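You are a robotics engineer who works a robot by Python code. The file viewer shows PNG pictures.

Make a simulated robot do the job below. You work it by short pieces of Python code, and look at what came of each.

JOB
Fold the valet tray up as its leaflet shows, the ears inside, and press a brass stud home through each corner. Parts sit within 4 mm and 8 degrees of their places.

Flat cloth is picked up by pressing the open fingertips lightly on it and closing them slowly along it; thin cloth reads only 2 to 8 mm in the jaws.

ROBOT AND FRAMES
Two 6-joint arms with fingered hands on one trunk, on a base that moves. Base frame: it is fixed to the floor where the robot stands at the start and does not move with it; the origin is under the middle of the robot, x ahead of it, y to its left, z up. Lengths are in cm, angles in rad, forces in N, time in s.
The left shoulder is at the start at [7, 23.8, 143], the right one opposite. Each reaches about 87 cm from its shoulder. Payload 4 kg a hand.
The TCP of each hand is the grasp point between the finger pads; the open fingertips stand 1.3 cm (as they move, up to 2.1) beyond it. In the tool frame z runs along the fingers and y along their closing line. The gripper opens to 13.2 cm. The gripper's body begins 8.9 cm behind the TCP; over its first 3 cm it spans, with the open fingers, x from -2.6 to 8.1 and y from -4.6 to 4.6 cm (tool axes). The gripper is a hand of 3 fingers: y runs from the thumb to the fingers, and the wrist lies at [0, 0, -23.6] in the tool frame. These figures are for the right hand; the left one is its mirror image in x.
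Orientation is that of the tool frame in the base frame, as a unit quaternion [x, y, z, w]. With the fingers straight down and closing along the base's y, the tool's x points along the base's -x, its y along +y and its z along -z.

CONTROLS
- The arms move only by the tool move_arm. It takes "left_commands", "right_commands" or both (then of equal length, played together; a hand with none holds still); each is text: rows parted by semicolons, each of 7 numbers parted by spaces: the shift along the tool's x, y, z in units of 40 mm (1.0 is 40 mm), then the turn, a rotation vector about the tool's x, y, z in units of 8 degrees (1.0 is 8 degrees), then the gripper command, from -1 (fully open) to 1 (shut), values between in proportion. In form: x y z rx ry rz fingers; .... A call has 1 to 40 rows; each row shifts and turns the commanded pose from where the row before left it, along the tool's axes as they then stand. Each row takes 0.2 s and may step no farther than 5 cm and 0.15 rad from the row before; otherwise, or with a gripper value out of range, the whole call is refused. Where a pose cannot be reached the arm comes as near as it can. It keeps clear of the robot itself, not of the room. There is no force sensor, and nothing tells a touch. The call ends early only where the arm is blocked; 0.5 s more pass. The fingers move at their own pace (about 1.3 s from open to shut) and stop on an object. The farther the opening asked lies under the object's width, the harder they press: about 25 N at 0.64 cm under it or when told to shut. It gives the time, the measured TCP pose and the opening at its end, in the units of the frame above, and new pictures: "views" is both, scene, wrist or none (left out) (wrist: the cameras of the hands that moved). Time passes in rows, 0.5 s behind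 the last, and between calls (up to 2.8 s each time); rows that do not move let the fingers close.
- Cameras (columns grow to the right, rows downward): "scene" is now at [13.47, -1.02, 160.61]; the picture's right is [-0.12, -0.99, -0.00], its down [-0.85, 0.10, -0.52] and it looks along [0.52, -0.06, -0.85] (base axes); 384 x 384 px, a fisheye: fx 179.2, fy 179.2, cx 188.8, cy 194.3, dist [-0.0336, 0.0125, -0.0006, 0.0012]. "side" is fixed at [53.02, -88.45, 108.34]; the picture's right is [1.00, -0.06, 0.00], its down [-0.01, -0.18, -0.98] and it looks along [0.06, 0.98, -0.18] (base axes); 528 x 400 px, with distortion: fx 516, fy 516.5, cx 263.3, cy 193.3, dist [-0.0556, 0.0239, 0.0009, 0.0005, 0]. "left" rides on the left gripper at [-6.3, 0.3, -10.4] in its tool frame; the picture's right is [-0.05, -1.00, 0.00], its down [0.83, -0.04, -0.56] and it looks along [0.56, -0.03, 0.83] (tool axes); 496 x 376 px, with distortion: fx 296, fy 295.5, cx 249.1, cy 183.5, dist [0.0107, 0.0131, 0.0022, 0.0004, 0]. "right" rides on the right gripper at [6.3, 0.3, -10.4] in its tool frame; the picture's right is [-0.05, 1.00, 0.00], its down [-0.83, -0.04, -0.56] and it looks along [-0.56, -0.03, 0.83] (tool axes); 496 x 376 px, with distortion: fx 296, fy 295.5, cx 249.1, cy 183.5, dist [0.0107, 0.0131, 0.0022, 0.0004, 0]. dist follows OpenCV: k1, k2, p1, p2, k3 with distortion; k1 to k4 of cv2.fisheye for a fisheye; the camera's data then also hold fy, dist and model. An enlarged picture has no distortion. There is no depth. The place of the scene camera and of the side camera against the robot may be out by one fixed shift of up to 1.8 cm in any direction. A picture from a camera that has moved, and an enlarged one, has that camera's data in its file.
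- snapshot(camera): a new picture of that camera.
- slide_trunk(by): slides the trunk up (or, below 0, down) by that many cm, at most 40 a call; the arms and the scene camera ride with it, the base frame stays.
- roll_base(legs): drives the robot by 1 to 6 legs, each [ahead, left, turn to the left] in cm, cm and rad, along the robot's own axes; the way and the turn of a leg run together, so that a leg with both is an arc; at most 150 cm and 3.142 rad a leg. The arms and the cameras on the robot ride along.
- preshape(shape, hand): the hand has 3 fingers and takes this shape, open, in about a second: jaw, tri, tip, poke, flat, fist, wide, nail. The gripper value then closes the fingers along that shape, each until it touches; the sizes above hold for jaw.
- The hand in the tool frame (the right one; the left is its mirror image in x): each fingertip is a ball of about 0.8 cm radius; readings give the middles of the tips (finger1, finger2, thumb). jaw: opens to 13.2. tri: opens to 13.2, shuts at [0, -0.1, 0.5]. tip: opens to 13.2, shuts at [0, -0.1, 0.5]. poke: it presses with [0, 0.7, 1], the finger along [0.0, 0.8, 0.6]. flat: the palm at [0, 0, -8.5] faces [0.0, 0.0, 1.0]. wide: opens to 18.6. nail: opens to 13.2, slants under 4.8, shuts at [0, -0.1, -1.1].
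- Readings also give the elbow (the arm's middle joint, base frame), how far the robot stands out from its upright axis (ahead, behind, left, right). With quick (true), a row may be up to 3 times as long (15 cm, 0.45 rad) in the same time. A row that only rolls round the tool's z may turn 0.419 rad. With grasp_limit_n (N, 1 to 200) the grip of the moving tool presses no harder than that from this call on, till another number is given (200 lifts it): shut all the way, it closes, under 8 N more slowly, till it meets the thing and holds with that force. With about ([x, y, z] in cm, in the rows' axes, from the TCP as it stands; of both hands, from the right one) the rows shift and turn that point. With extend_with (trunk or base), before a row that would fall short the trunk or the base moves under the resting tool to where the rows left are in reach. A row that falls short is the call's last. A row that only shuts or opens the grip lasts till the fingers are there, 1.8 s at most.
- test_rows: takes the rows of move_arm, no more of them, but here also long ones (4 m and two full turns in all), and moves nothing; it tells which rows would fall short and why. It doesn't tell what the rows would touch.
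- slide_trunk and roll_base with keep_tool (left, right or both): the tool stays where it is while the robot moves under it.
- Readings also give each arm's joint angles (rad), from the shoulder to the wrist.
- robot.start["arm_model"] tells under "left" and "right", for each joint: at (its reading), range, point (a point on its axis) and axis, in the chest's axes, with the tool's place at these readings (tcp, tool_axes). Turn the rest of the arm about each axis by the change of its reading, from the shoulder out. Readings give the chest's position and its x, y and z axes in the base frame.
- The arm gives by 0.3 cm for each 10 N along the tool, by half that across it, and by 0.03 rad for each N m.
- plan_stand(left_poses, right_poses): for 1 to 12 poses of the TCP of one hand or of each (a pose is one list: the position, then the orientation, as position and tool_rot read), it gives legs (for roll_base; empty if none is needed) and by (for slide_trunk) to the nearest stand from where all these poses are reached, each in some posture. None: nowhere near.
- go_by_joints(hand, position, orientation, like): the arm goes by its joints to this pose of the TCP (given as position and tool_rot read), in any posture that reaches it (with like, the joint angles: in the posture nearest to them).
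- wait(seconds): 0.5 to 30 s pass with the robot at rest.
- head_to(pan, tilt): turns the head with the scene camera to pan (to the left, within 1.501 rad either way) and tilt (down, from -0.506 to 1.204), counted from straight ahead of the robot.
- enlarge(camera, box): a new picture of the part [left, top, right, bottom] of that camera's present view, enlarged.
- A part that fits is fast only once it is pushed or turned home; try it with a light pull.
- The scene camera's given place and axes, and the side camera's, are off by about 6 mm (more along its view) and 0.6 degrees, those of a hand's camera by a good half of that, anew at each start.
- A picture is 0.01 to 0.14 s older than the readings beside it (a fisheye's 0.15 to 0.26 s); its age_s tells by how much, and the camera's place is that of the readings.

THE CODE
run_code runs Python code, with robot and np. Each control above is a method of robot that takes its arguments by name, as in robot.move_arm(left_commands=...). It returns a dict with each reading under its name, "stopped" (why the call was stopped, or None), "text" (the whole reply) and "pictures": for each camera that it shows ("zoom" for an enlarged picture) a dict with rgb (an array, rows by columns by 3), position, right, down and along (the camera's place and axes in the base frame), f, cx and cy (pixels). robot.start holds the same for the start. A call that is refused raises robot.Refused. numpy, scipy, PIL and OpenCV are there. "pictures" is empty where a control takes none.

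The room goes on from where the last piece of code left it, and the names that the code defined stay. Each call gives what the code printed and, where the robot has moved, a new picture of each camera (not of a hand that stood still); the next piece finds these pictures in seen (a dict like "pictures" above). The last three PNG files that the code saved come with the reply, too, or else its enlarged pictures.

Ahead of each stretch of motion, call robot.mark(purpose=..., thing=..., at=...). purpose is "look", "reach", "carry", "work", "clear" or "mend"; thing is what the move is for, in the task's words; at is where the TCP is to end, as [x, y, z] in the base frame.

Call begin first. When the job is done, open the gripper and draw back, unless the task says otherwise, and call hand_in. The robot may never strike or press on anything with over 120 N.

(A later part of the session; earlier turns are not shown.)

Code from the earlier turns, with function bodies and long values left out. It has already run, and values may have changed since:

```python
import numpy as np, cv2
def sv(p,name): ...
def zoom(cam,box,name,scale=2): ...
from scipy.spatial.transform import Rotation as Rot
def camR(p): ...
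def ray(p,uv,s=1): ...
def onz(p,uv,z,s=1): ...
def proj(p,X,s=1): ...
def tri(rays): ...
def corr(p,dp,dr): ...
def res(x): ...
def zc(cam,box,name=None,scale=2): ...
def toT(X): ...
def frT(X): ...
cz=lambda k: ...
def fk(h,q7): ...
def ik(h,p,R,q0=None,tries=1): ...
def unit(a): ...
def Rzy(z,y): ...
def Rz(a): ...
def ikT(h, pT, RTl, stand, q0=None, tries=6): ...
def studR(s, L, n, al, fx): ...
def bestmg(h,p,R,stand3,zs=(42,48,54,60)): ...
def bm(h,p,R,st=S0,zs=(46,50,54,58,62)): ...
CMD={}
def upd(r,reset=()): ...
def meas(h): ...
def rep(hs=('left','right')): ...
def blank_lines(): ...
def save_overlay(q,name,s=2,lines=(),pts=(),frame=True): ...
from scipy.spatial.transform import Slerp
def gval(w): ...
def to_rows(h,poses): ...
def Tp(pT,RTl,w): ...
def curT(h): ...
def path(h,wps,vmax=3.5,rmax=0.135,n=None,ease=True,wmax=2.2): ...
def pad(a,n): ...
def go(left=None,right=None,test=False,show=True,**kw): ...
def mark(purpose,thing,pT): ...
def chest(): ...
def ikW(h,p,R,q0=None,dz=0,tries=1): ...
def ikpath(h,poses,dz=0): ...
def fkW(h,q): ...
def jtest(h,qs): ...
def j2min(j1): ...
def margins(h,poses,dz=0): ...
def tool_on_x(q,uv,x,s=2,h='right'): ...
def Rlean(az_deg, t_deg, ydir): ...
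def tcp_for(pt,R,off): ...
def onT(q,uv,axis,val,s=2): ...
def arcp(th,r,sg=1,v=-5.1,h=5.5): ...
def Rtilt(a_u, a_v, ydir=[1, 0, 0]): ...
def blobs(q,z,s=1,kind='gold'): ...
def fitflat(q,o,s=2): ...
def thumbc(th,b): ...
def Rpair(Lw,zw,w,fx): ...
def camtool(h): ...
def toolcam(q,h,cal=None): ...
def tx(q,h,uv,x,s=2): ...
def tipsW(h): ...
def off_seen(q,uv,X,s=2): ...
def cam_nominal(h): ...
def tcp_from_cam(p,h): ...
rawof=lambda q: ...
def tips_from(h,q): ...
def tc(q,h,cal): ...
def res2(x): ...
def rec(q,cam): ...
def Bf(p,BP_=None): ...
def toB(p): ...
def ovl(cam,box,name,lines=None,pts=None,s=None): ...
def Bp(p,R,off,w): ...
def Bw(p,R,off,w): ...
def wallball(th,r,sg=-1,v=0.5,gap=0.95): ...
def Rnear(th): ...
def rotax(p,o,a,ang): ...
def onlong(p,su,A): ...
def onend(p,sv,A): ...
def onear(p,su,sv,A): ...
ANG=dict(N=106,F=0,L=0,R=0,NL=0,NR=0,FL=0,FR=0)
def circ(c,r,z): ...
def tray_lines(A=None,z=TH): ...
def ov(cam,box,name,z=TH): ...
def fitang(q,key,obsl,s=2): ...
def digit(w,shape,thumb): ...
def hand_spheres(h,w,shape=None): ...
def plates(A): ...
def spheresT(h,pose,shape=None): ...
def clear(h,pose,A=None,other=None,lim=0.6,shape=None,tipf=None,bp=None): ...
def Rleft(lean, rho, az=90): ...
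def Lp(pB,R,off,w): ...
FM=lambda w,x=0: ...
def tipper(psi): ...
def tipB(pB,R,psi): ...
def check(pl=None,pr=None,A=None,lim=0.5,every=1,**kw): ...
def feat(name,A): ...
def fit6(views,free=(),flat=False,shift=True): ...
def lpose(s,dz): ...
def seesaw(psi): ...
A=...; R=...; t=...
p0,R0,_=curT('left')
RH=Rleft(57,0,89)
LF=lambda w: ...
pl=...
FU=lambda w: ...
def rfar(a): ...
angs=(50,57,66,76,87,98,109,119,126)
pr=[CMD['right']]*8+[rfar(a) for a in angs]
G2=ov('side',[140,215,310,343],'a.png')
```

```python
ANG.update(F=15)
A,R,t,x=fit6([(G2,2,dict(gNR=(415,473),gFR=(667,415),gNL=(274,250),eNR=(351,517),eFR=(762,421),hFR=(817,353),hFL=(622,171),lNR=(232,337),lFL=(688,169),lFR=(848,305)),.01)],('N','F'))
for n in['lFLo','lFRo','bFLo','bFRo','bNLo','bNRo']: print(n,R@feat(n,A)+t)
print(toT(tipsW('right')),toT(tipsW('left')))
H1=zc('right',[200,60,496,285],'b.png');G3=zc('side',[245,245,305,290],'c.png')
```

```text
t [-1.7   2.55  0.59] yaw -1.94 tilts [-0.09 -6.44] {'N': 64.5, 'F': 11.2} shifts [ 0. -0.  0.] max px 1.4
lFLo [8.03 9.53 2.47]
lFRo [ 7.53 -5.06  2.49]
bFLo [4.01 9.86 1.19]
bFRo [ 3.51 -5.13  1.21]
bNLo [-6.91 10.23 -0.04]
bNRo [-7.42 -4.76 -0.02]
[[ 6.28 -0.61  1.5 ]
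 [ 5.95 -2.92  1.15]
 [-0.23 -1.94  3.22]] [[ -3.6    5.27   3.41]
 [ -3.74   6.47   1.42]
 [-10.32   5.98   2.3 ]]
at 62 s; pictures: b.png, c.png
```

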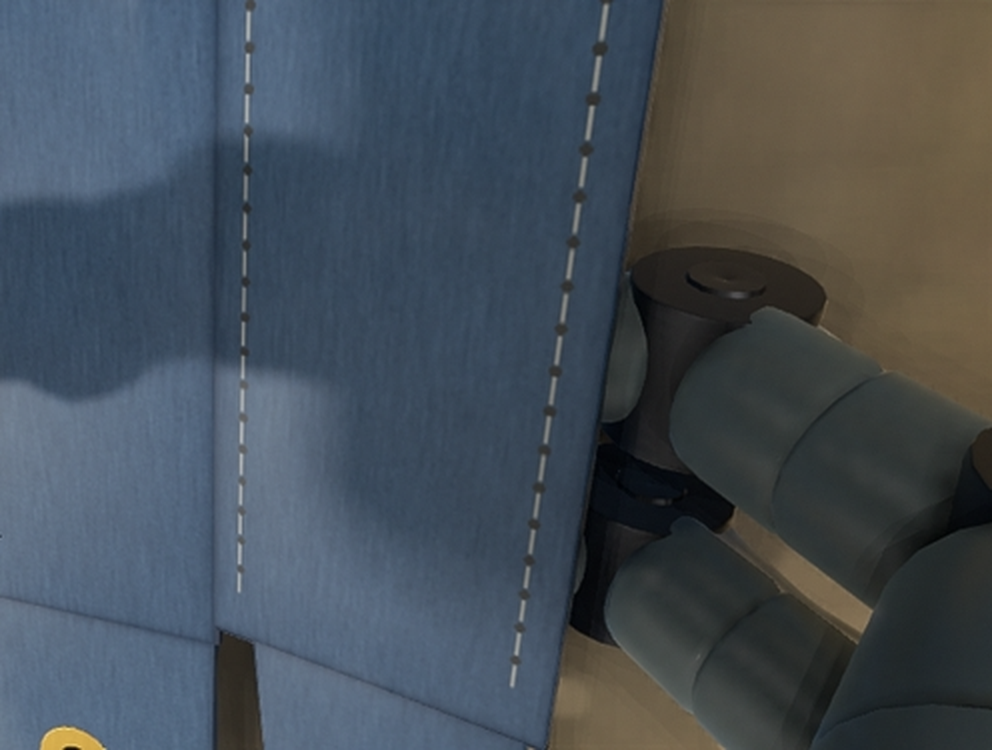

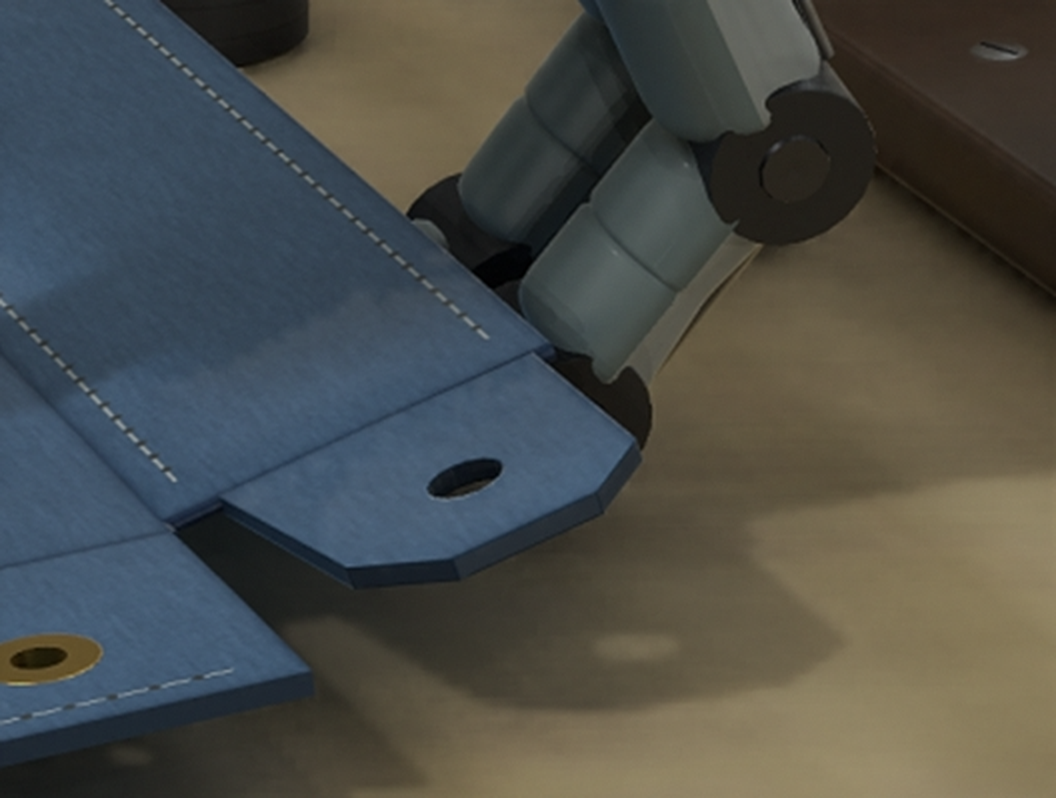

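```python
BP=np.array([-1.72,2.55,np.radians(-1.94)])
print(toB(curT('left')[0]+curT('left')[1]@LF(5)))
pl=[Lp(p,RH,LF(w),w) for p,w in[([-1.6,4.1,0.6],5.4),([-1.1,4.0,0.55],5.9),([-0.6,3.9,0.45],6.3),([-0.6,3.9,0.35],6.3)]]
def rfar(a,r):
    w=float(np.interp(a,[60,130],[4.8,2.4]));return Bp(wallball(a,r,1,-3.0),Rtilt(np.interp(a,[45,128],[15,0]),np.interp(a,[45,128],[-13,-21])),FU(w),w)
pr=[CMD['right']]*3+[rfar(a,r) for a,r in[(48,3.0),(52,3.05),(59,3.1),(68,3.2),(77,3.25),(85,3.3)]]
print(margins('left',pl),margins('right',pr),clear('left',pl[-1],dict(ANG,F=127),rfar(119,3.3),.5))
r=go(left=pl,right=pr,test=True)
if 'fall short' not in r['text']:
    mark('work','far long wall of the valet tray',toT(pr[-1][0]));go(left=pl,right=pr)
    ANG.update(F=85,N=70);G2=ov('side',[140,215,310,343],'a.png')
```

```text
[-1.87  4.13  0.55]
{'err': np.float64(0.0), 'j2': np.float64(0.032), 'lim': [1.27, 0.28, 1.08, 1.96, 0.62, 2.76], 'step': np.float64(0.02), 'qend': [0.15, -0.12, 1.11, 0.9, -1.38, -0.25]} {'err': np.float64(0.0), 'j2': np.float64(0.045), 'lim': [1.59, 0.25, 0.59, 2.69, 0.43, 2.86], 'step': np.float64(0.09), 'qend': [0.43, -0.15, 1.04, 0.18, -1.58, 0.12]} {'table': [(-0.56, 'f+ nail'), (-0.45, 'f+ tip'), (-0.16, 'f+ dist')], 'base': [(-0.66, 'f+ tip'), (-0.37, 'f+ dist'), (-0.11, 'f+ nail')]}
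9 rows: every row is in reach
left fingertips at the last pose, as now bent (base frame): [[46.7, 2.9, 80.5], [46.1, 4.2, 78.6], [40.0, 1.7, 79.6]]
right fingertips at the last pose, as now bent (base frame): [[56.5, 0.1, 81.2], [56.9, -2.2, 80.6], [50.4, -2.9, 81.9]]
left T [-6.39  6.1   2.23] err [-0.27 -0.18  0.62] rot err deg [-0.5  -1.19  0.23] w 7.08 tips [[-1.14, 3.83, 0.53], [1.21, 5.56, 0.67], [-0.09, -4.01, 0.39]] q [0.112, -0.122, 0.0, 1.173, 0.902, -1.384, -0.246]
right T [ 1.88 -1.37  2.57] err [-0.11  0.05  0.25] rot err deg [-0.02  0.06 -0.19] w 3.78 tips [[1.2, 3.0, -1.03], [-1.22, 2.75, -1.06], [0.04, -2.74, -1.18]] q [0.419, -0.15, 0.0, 1.077, 0.168, -1.6, 0.126]
t 64.6 chest [2.1, -8.2, 135.96] base [1.98, -8.2, 0.303]
at 65 s; pictures: scene, right, left, side, a.png
```

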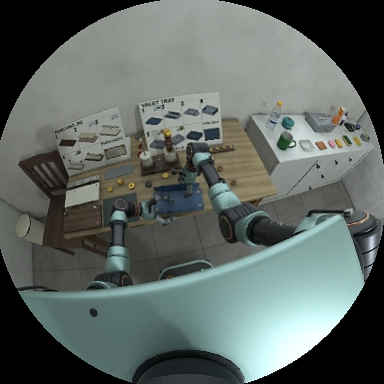

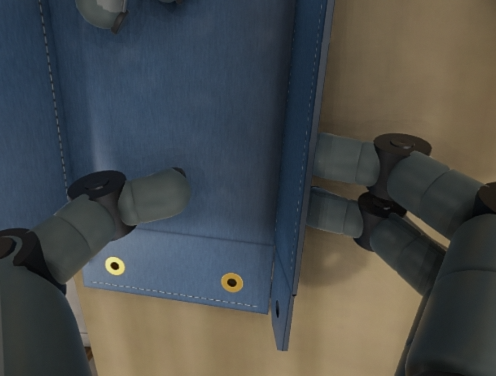

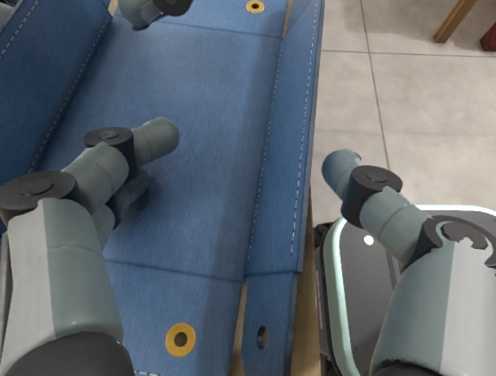

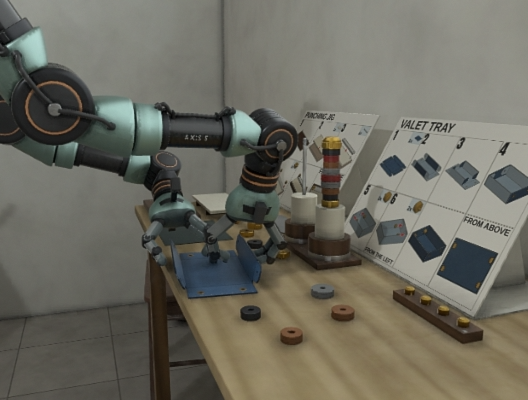

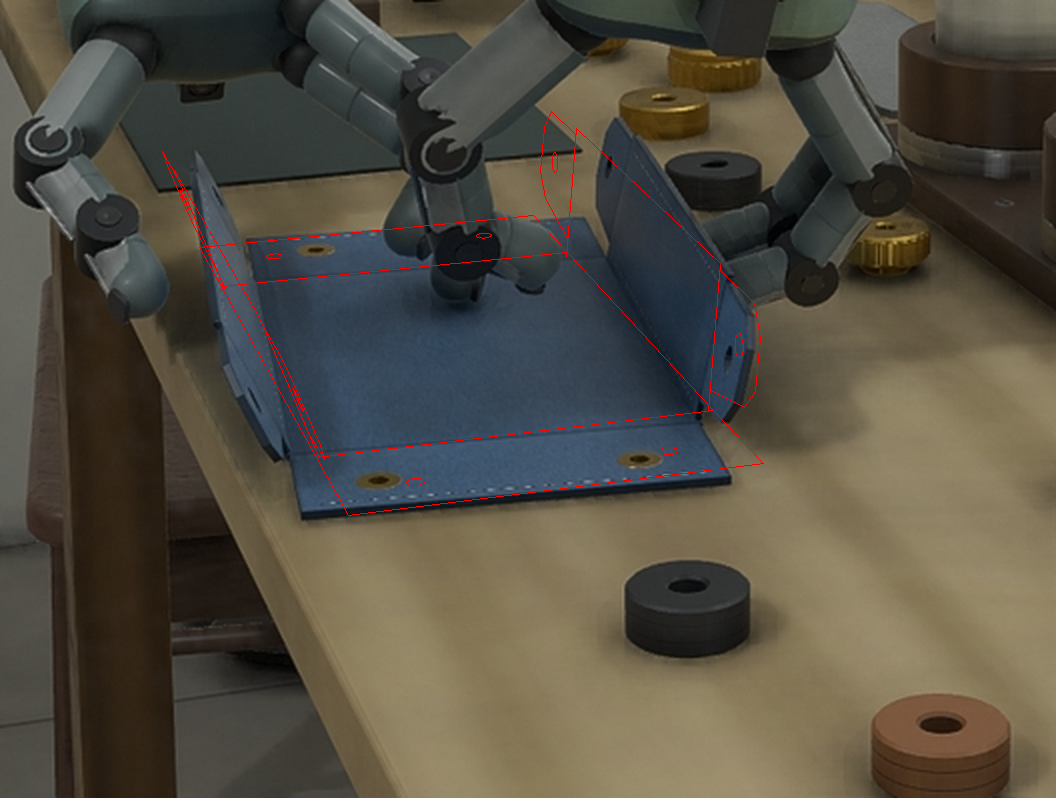

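```python
S1=ov('scene',[140,165,215,240],'b.png')
ANG.update(F=75)
A,R,t,x=fit6([(G2,2,dict(gNR=(379,480),gFR=(639,459),gNL=(316,250),eNR=(302,511),eFR=(731,477),eFL=(583,218),hFR=(729,353),hFL=(609,167),hNR=(254,407),lNR=(226,332)),.01)],('N','F'),flat=True)
BP=x[:3].copy();ANG.update(N=A['N'],F=A['F'])
print(toB(toT(tipsW('right'))),toB(toT(tipsW('left'))))
S1=ov('scene',[140,165,215,240],'b.png');H1=ov('right',[0,0,496,376],'a.png')
```

```text
t [-1.5   2.39  0.  ] yaw -8.22 tilts  {'N': 63.5, 'F': 78.0} shifts [ 0. -0. -0.] max px 10.2
[[ 6.93 -2.06  3.48]
 [ 6.84 -4.4   2.85]
 [ 1.37 -3.81  4.07]] [[-1.45  2.42  2.99]
 [ 0.16  3.78  0.97]
 [-9.29  2.08  2.01]]
at 65 s; pictures: b.png, a.png
```

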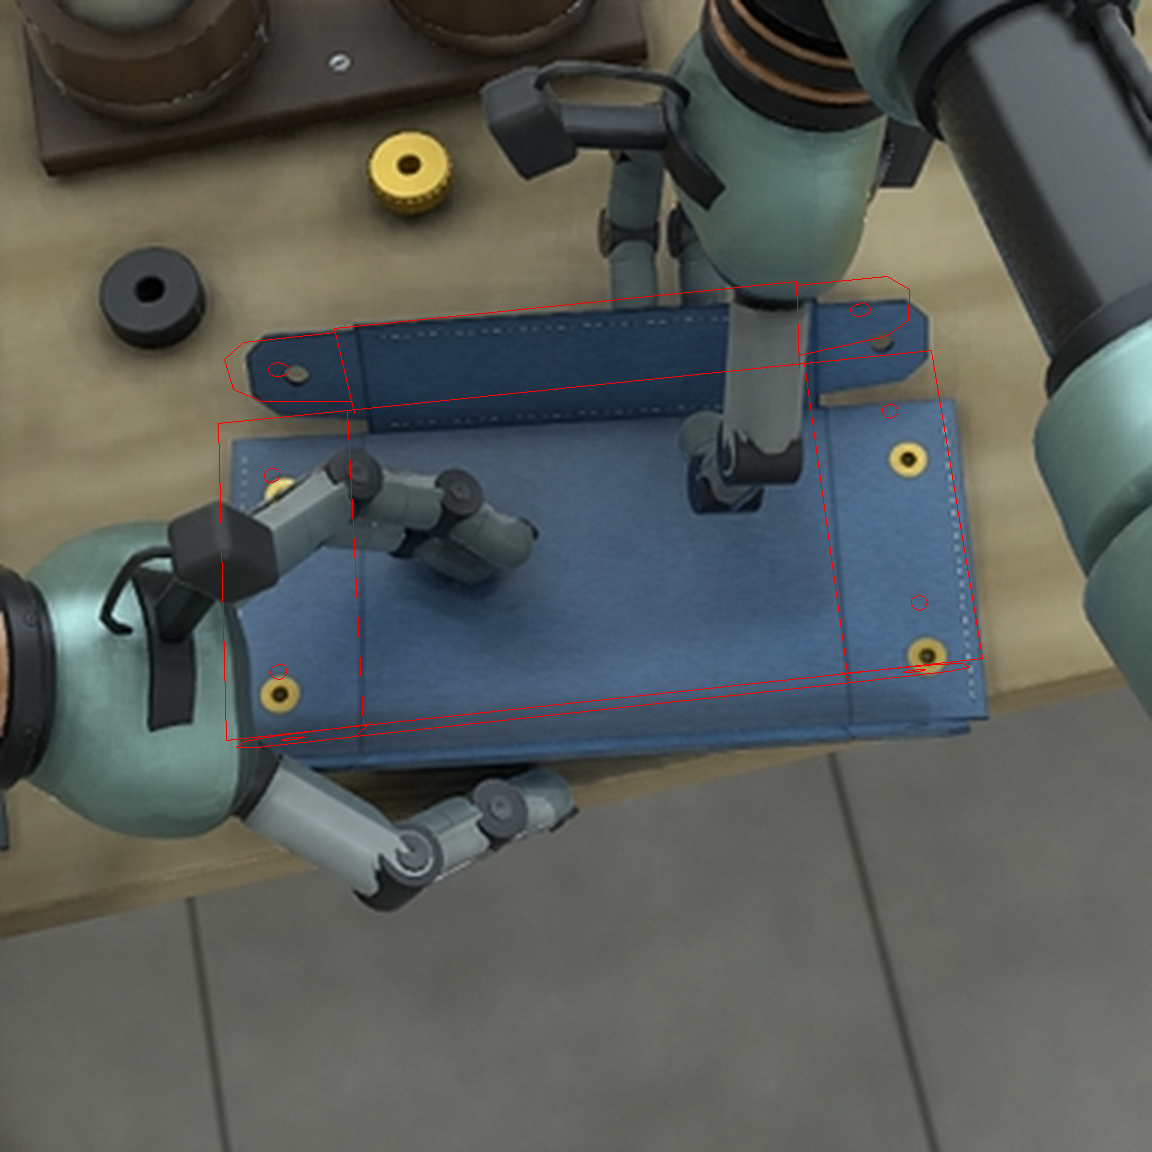

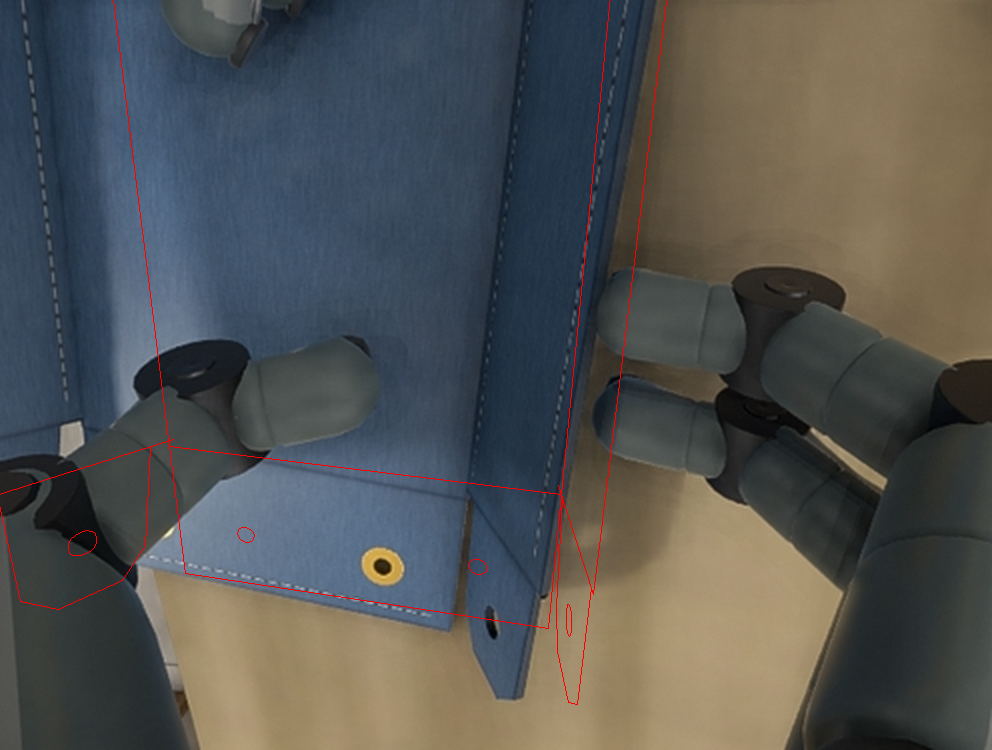

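```python
G2=ov('side',[140,215,310,343],'a.png')
A,R,t,x=fit6([(S1,3,dict(gFR=(908,459),gNR=(927,656),gNL=(280,694),hFL=(296,374),hFR=(881,341),eFL=(232,441),eFR=(954,398),eNR=(988,716),lFL=(357,326),lFR=(815,299),lNR=(850,733)),.1),
(H1,2,dict(gFR=(382,566),eFR=(451,628),hFR=(491,622),bFR=(467,497)),.1)],('N','F'),flat=True)
BP=x[:3].copy();ANG.update(N=A['N'],F=A['F'])
r=robot.wait if False else None
print(toB(toT(tipsW('right'))),toB(toT(tipsW('left'))))
G2=ov('side',[140,215,310,343],'a.png')
```

```text
t [-3.21  2.5   0.  ] yaw -11.27 tilts  {'N': 65.4, 'F': 60.1} shifts [ 0.34 -0.08  0.12 -0.34  0.08  0.13] max px 6.8
[[ 8.73 -1.46  3.48]
 [ 8.76 -3.81  2.85]
 [ 3.27 -3.5   4.07]] [[ 0.13  2.57  2.99]
 [ 1.66  4.01  0.97]
 [-7.69  1.81  2.01]]
at 65 s; pictures: a.png
```

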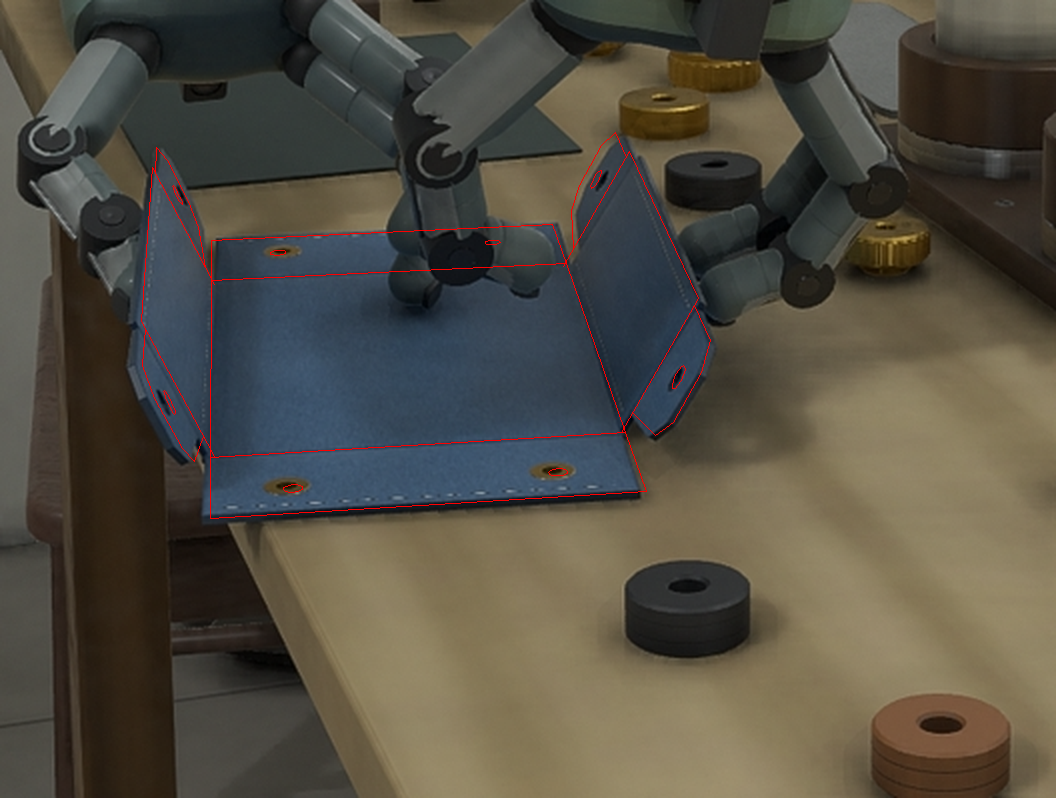

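```python
BP0=np.array([-3.25,2.5,np.radians(-11.3)]);BP1=np.array([-1.7,3.1,np.radians(-4.5)])
THJ=lambda w:[0,-(w/2+0.88),0.45]
pL,RL,wL=curT('left');pR,RR,wR=curT('right')
BP=BP0;tL=toB(pL+RL@THJ(wL));fR=toB(pR+RR@FU(wR));print(tL,fR,wR)
pl=[];pr=[]
for s in[.07,.2,.36,.52,.68,.83,.95,1]:
    BP=BP0+(BP1-BP0)*s
    aN=65+25*s;aF=62+48*s
    w=6.3-2.8*s;tb=np.array(wallball(aN,2.65+0.1*s,-1,2.2));tb+= (1-s)*(tL-wallball(65,2.65,-1,2.2));tb[2]-=0.45*s
    pl.append(Lp(tb,RH,THJ(w),w))
    w=wR+(2.6-wR)*s;fb=np.array(wallball(aF,4.0-0.5*s,1,-1.6));fb+=(1-s)*(fR-wallball(62,4.0,1,-1.6))
    Rr=Slerp([0,1],Rot.from_matrix([RR,Rz(BP1[2])@Rtilt(4,-21)]))(s).as_matrix();pr.append(Lp(fb,Rr,FU(w),w))
check(pl[-1:],pr[-1:],dict(ANG,N=90,F=112),lim=.5);print(margins('left',pl),margins('right',pr))
r=go(left=pl,right=pr,test=True)
if 'fall short' not in r['text']:
    mark('work','long walls of the valet tray',toT(pr[-1][0]));go(left=pl,right=pr)
ANG.update(N=90,F=112)
```

```text
[-7.45  2.05  1.37] [ 8.62 -1.52  3.31] 3.9428571428571426
0 left {'table': (0.45, 'f+ nail'), 'base': (0.24, 'f+ nail'), 'wallN': (-0.0, 'th tip')}
0 right {'wallF': (-0.2, 'f- tip')}
L {'err': np.float64(0.0), 'j2': np.float64(0.029), 'lim': [1.31, 0.28, 1.1, 1.97, 0.61, 2.78], 'step': 0, 'qend': [0.16, -0.12, 1.13, 0.89, -1.4, -0.22]}
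R {'err': np.float64(0.0), 'j2': np.float64(-0.007), 'lim': [1.48, 0.24, 1.15, 2.65, 0.47, 2.86], 'step': 0, 'qend': [0.33, -0.17, 1.19, 0.22, -1.54, 0.14]}
{'err': np.float64(0.0), 'j2': np.float64(0.029), 'lim': [1.3, 0.28, 1.08, 1.96, 0.61, 2.76], 'step': np.float64(0.0), 'qend': [0.16, -0.12, 1.13, 0.89, -1.4, -0.22]} {'err': np.float64(0.0), 'j2': np.float64(-0.007), 'lim': [1.48, 0.24, 1.02, 2.65, 0.42, 2.86], 'step': np.float64(0.03), 'qend': [0.33, -0.17, 1.19, 0.22, -1.54, 0.14]}
8 rows: every row is in reach
left fingertips at the last pose, as now bent (base frame): [[48.0, 3.2, 81.6], [47.9, 4.5, 79.5], [40.3, 1.6, 80.6]]
right fingertips at the last pose, as now bent (base frame): [[54.5, 1.3, 81.7], [55.1, -0.9, 80.8], [49.3, -1.1, 81.7]]
left T [-5.64  6.1   2.74] err [-0.32 -0.03  0.08] rot err deg [-0.09 -0.01  0.1 ] w 2.97 tips [[-1.23, 1.57, 0.3], [1.2, 1.68, 0.29], [-0.05, -1.88, 0.1]] q [0.131, -0.126, 0.0, 1.173, 0.888, -1.403, -0.209]
right T [1.19 0.45 2.59] err [ 0.04 -0.08  0.15] rot err deg [-0.28  0.41  0.34] w 2.71 tips [[1.25, 2.26, -1.06], [-1.26, 2.1, -1.12], [0.05, -2.21, -1.19]] q [0.323, -0.169, 0.0, 1.206, 0.208, -1.557, 0.141]
t 67.3 chest [2.15, -8.16, 135.95] base [1.97, -8.2, 0.303]
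at 67 s; pictures: scene, right, left, side
```

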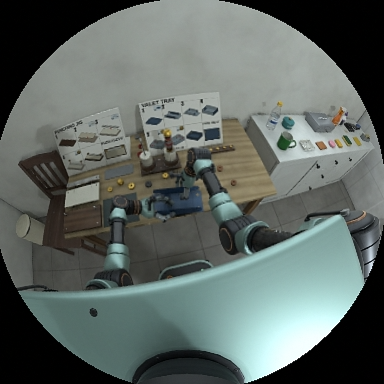

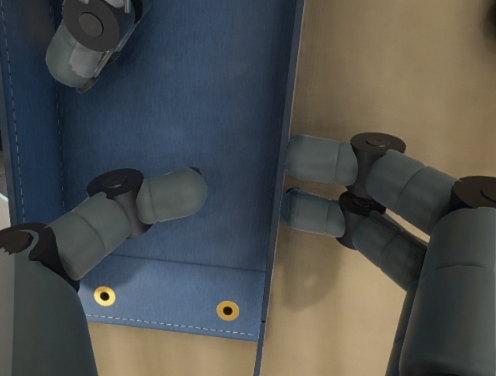

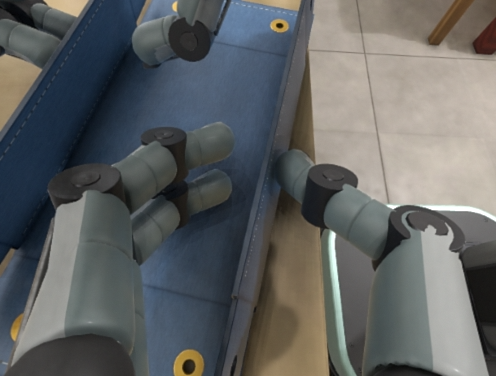

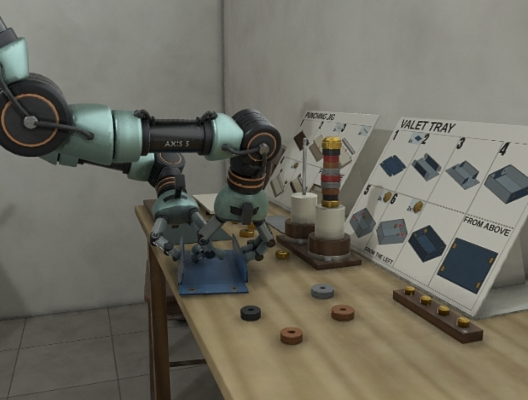

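```python
G2=ov('side',[140,215,310,343],'a.png');S1=ov('scene',[140,165,215,240],'b.png')
```

```text
at 68 s; pictures: a.png, b.png
```

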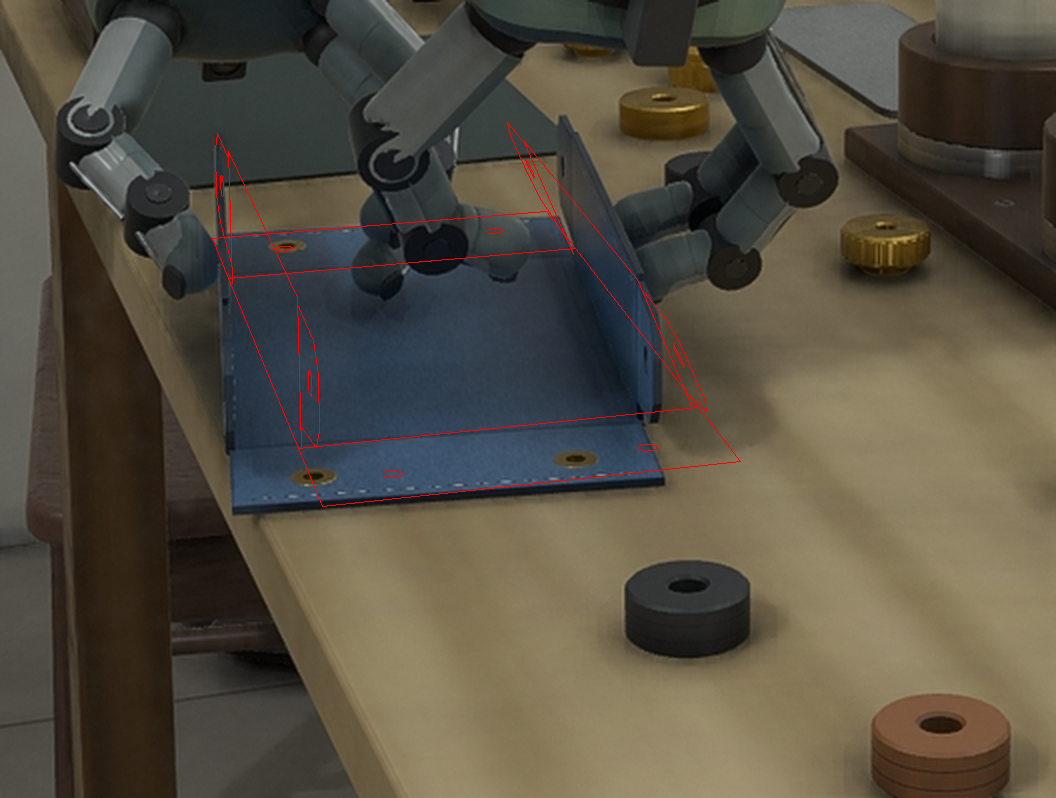

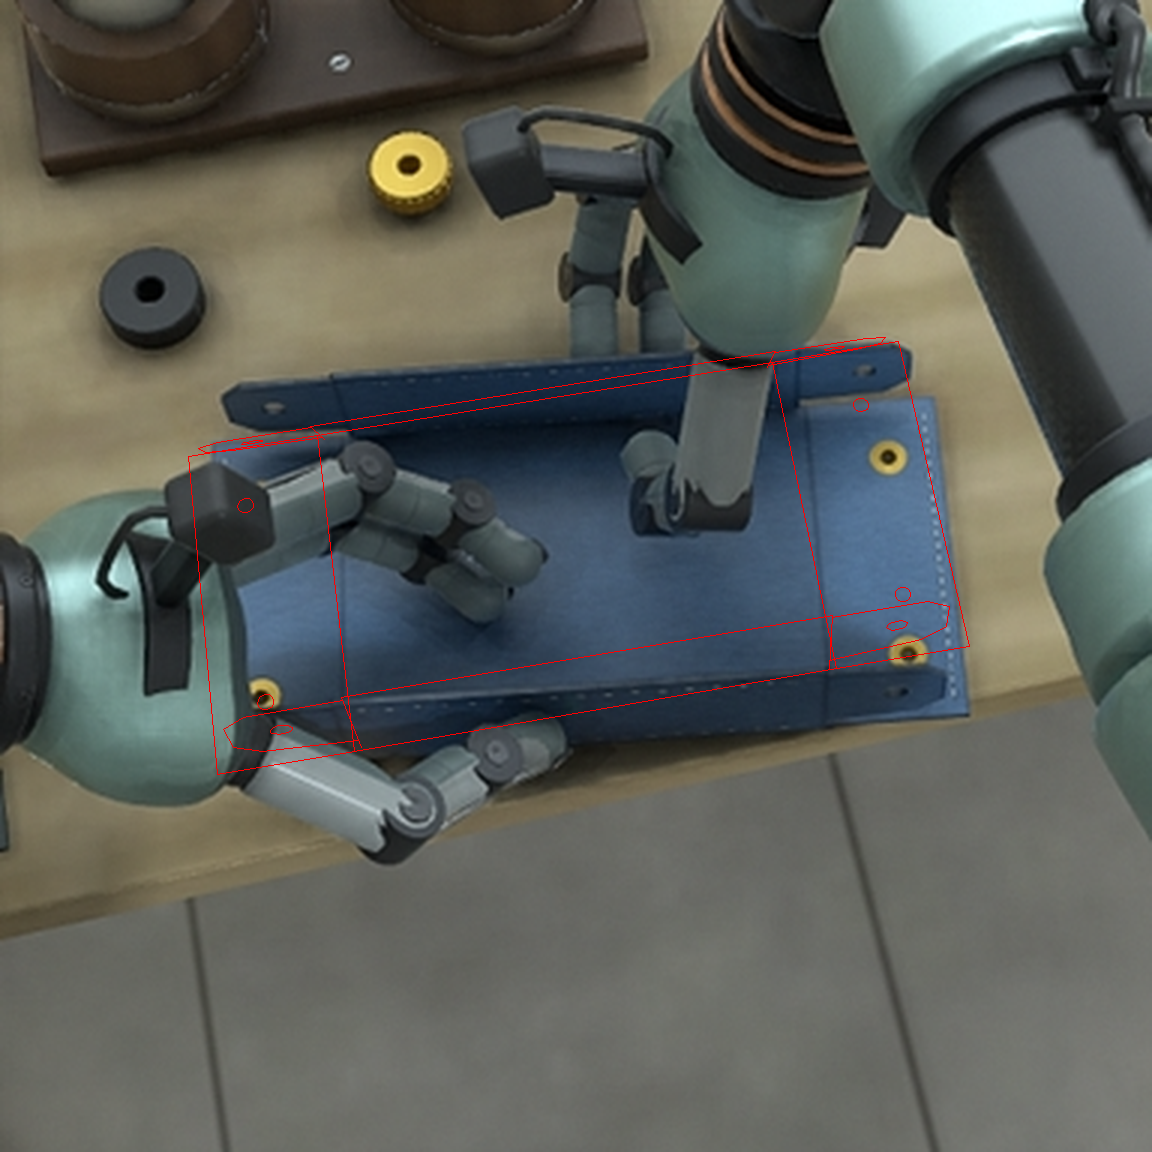

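```python
ANG.update(N=88,F=90)
A,R,t,x=fit6([(G2,2,dict(gNR=(313,476),gFR=(576,459),gNL=(287,246),eNR=(233,507),eFR=(664,478),eFL=(560,217),lFR=(640,277),lNR=(228,300),hFR=(646,355),hFL=(562,163)),.02),
(S1,3,dict(gFR=(888,457),gNR=(908,652),hFL=(273,408),hFR=(866,370),eFR=(933,398),eNR=(969,714),lFL=(331,377),lFR=(797,353),hNRo=(898,692)),.15)],('N','F'),flat=True)
BP=x[:3].copy();ANG.update(N=A['N'],F=A['F'])
print(toB(toT(tipsW('right'))),toB(toT(tipsW('left'))))
G2=ov('side',[160,225,280,316],'a.png');H1=ov('right',[0,0,496,376],'b.png')
```

```text
t [-2.65  3.11  0.  ] yaw -10.6 tilts  {'N': 89.5, 'F': 89.7} shifts [ 0.    0.    0.01 -0.01 -0.12 -0.02] max px 5.0
[[ 6.53 -0.85  3.85]
 [ 6.57 -3.23  3.03]
 [ 2.2  -2.52  3.89]] [[-1.79  1.74  3.61]
 [-1.9   3.07  1.58]
 [-5.33  1.96  2.73]]
at 68 s; pictures: a.png, b.png
```

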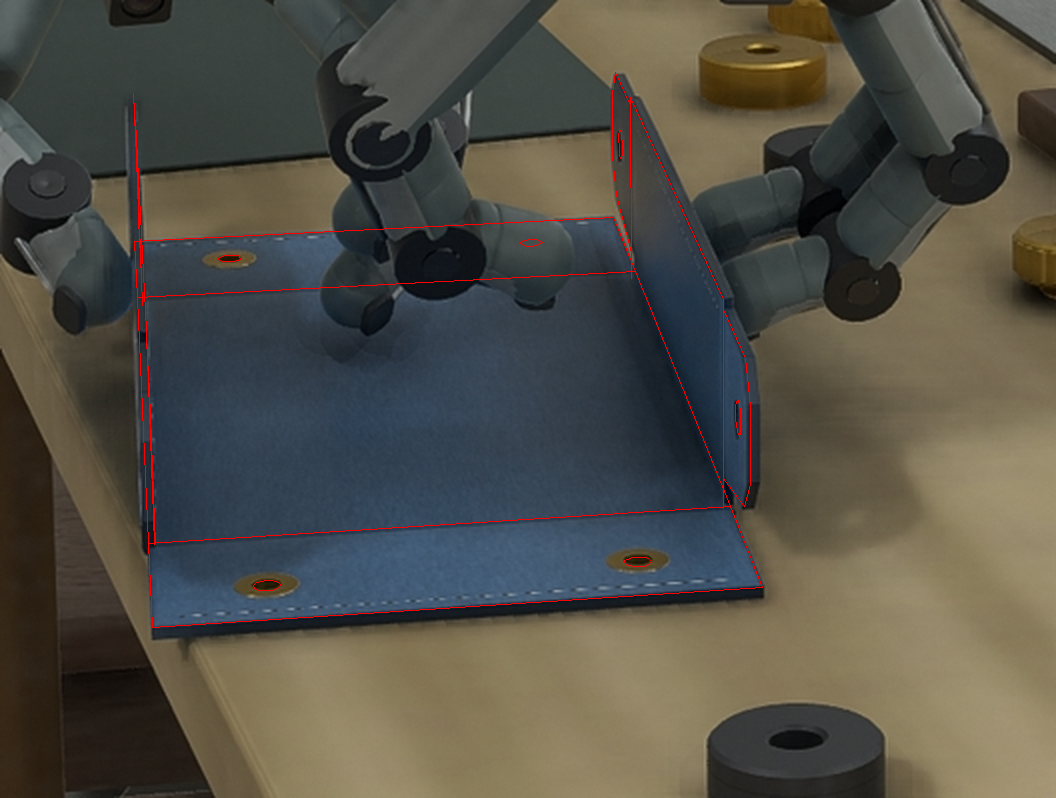

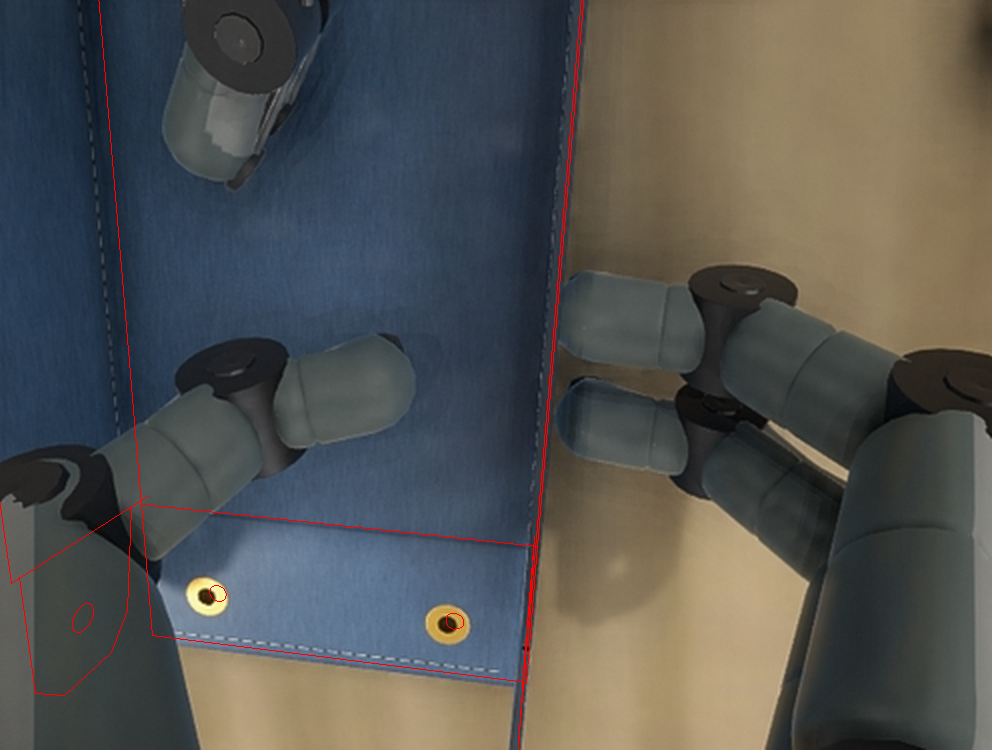

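```python
def tipoff(w,shape,thumb=False,x=0):
    t=digit(w,shape,thumb)[3];return [x,-t[0] if thumb else t[0],t[1]]
pR,RR,wR=curT('right');f0=toB(pR+RR@tipoff(wR,'nail'));print(f0)
pr=[];ws=[]
Rs=Rz(BP[2]).T@RR
Rm=Rtilt(13,-25);Re=Rtilt(0,-26)
for s in [.08,.2,.33,.46,.59,.72,.85,.95,1]:
    w=wR+(13.2-wR)*s;Rr=Slerp([0,1],Rot.from_matrix([Rs,Rm]))(min(1,s*1.5)).as_matrix()
    pr.append(Bp(f0+(np.array([6.9,-2.3,3.05])-f0)*s,Rr,tipoff(w,'nail'),w))
for s in [.3,.7,1]:
    pr.append(Bp([6.9,-2.3,3.05],Slerp([0,1],Rot.from_matrix([Rm,Re]))(s).as_matrix(),tipoff(13.2,'nail'),13.2))
check(None,pr,dict(ANG,F=85),lim=.4)
def lagw(poses,w0): 
    ws=[w0]+[p[2] for p in poses[:-1]];return [(p[0],p[1],w) for p,w in zip(poses,ws)]
pr=lagw(pr,wR)
r=go(right=pr,test=True)
```

```text
[ 6.38 -1.98  3.27]
0 right {'wallF': (-0.36, 'f+ tip')}
1 right {'wallF': (-0.26, 'f+ tip')}
2 right {'wallF': (-0.16, 'f+ tip')}
3 right {'wallF': (-0.07, 'f- tip')}
4 right {'wallF': (-0.03, 'f- tip')}
5 right {'wallF': (0.01, 'f- tip')}
6 right {'wallF': (0.08, 'f- tip')}
7 right {'wallF': (-0.03, 'f- dip')}
8 right {'wallF': (-0.1, 'f- dip')}
9 right {'wallF': (-0.2, 'f- dip')}
10 right {'wallF': (-0.33, 'f- dip')}
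11 right {'wallF': (-0.42, 'f- dip')}
R {'err': np.float64(0.0), 'j2': np.float64(-0.024), 'lim': [1.22, 0.23, 0.98, 2.51, 0.29, 2.69], 'step': np.float64(0.08), 'qend': [0.07, -0.17, 1.53, 0.27, -1.51, 0.19]}
12 rows: right hand would fall short: row 12 (row 12: the arm would meet the robot's body; short by 0.3 cm and 0.035 rad; the last pose is in reach with the trunk moved by 5.0 cm; with extend_with the robot looks for a place from which the rows are in reach)
right fingertips at the last pose, as now bent (base frame): [[49.4, -0.6, 83.1], [49.8, -2.7, 81.9], [45.4, -2.2, 82.7]]
at 68 s; pictures: scene, left, side
```

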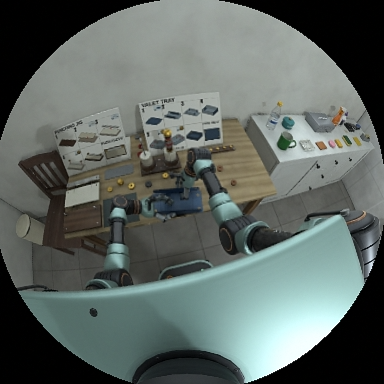

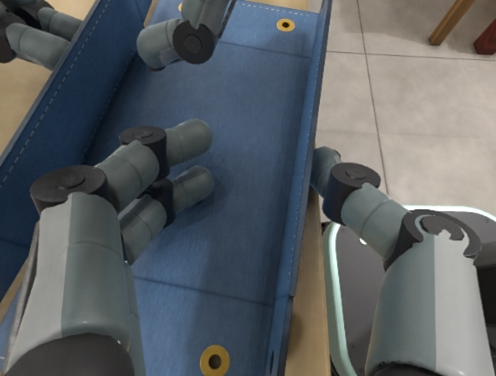

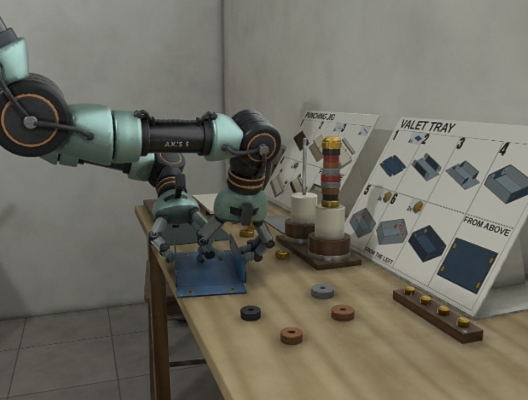

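```python
pr=[]
Rm=Rtilt(14,-28);Re=Rtilt(2,-31)
for s in [.08,.2,.33,.46,.59,.72,.85,.95,1]:
    w=wR+(13.2-wR)*s;Rr=Slerp([0,1],Rot.from_matrix([Rs,Rm]))(min(1,s*1.5)).as_matrix()
    pr.append(Bp(f0+(np.array([7.0,-2.6,3.05])-f0)*s,Rr,tipoff(w,'nail'),w))
for s in [.3,.7,1]:
    pr.append(Bp([7.0+.2*s,-2.6,3.05-.2*s],Slerp([0,1],Rot.from_matrix([Rm,Re]))(s).as_matrix(),tipoff(13.2,'nail'),13.2))
check(None,pr[4:],dict(ANG,F=85),lim=.6)
pr=lagw(pr,wR)
r=go(right=pr,test=True)
if 'fall short' not in r['text']:
    mark('reach','long walls of the valet tray',toT(pr[-1][0]));go(right=pr)
```

```text
0 right {'wallF': (0.01, 'f- tip')}
1 right {'wallF': (0.07, 'f- tip')}
2 right {'wallF': (0.15, 'f- tip')}
3 right {'wallF': (0.04, 'f- dip')}
4 right {'wallF': (-0.02, 'f- dip')}
5 right {'wallF': (-0.05, 'f- dip')}
6 right {'wallF': (-0.07, 'f- mid')}
7 right {'wallF': (-0.11, 'f- mid')}
R {'err': np.float64(0.0), 'j2': np.float64(0.044), 'lim': [1.24, 0.3, 1.02, 2.42, 0.3, 2.69], 'step': np.float64(0.08), 'qend': [0.09, -0.11, 1.49, 0.43, -1.5, 0.19]}
12 rows: every row is in reach
right fingertips at the last pose, as now bent (base frame): [[49.8, -1.0, 83.1], [50.1, -3.0, 81.8], [45.8, -2.6, 82.7]]
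right T [-3.34  0.34  3.66] err [-0.01 -0.01  0.15] rot err deg [-0.59  0.26  0.22] w 13.17 tips [[1.16, 7.38, 0.5], [-1.26, 7.88, 0.38], [-0.01, -7.58, 0.43]] q [0.08, -0.112, 0.0, 1.511, 0.415, -1.522, 0.195]
t 70.7 chest [2.08, -8.18, 135.96] base [1.97, -8.2, 0.303]
at 71 s; pictures: scene, right, left, side
```

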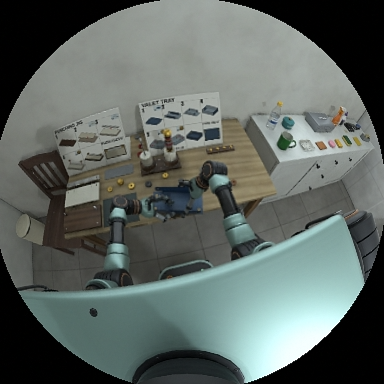

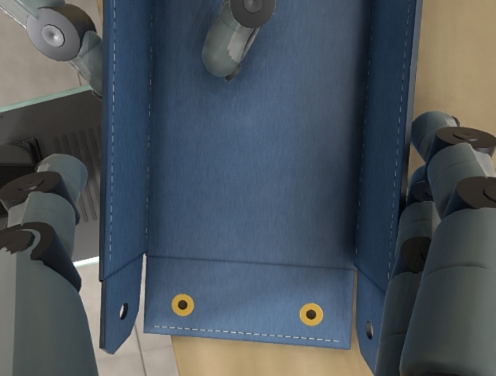

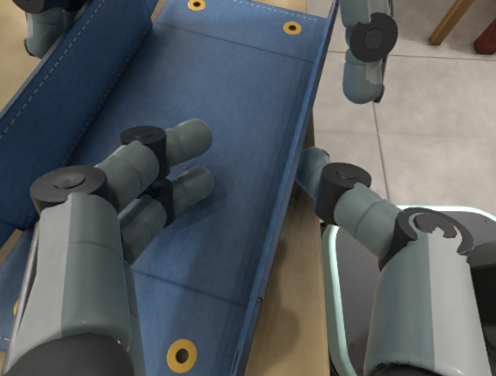

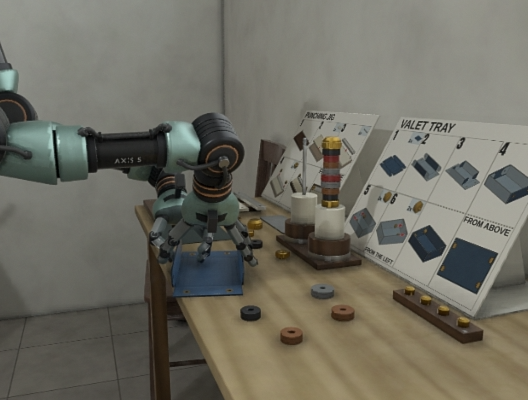

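```python
G2=ov('side',[140,205,310,333],'a.png');S1=ov('scene',[140,165,215,240],'b.png')
```

```text
at 71 s; pictures: a.png, b.png
```

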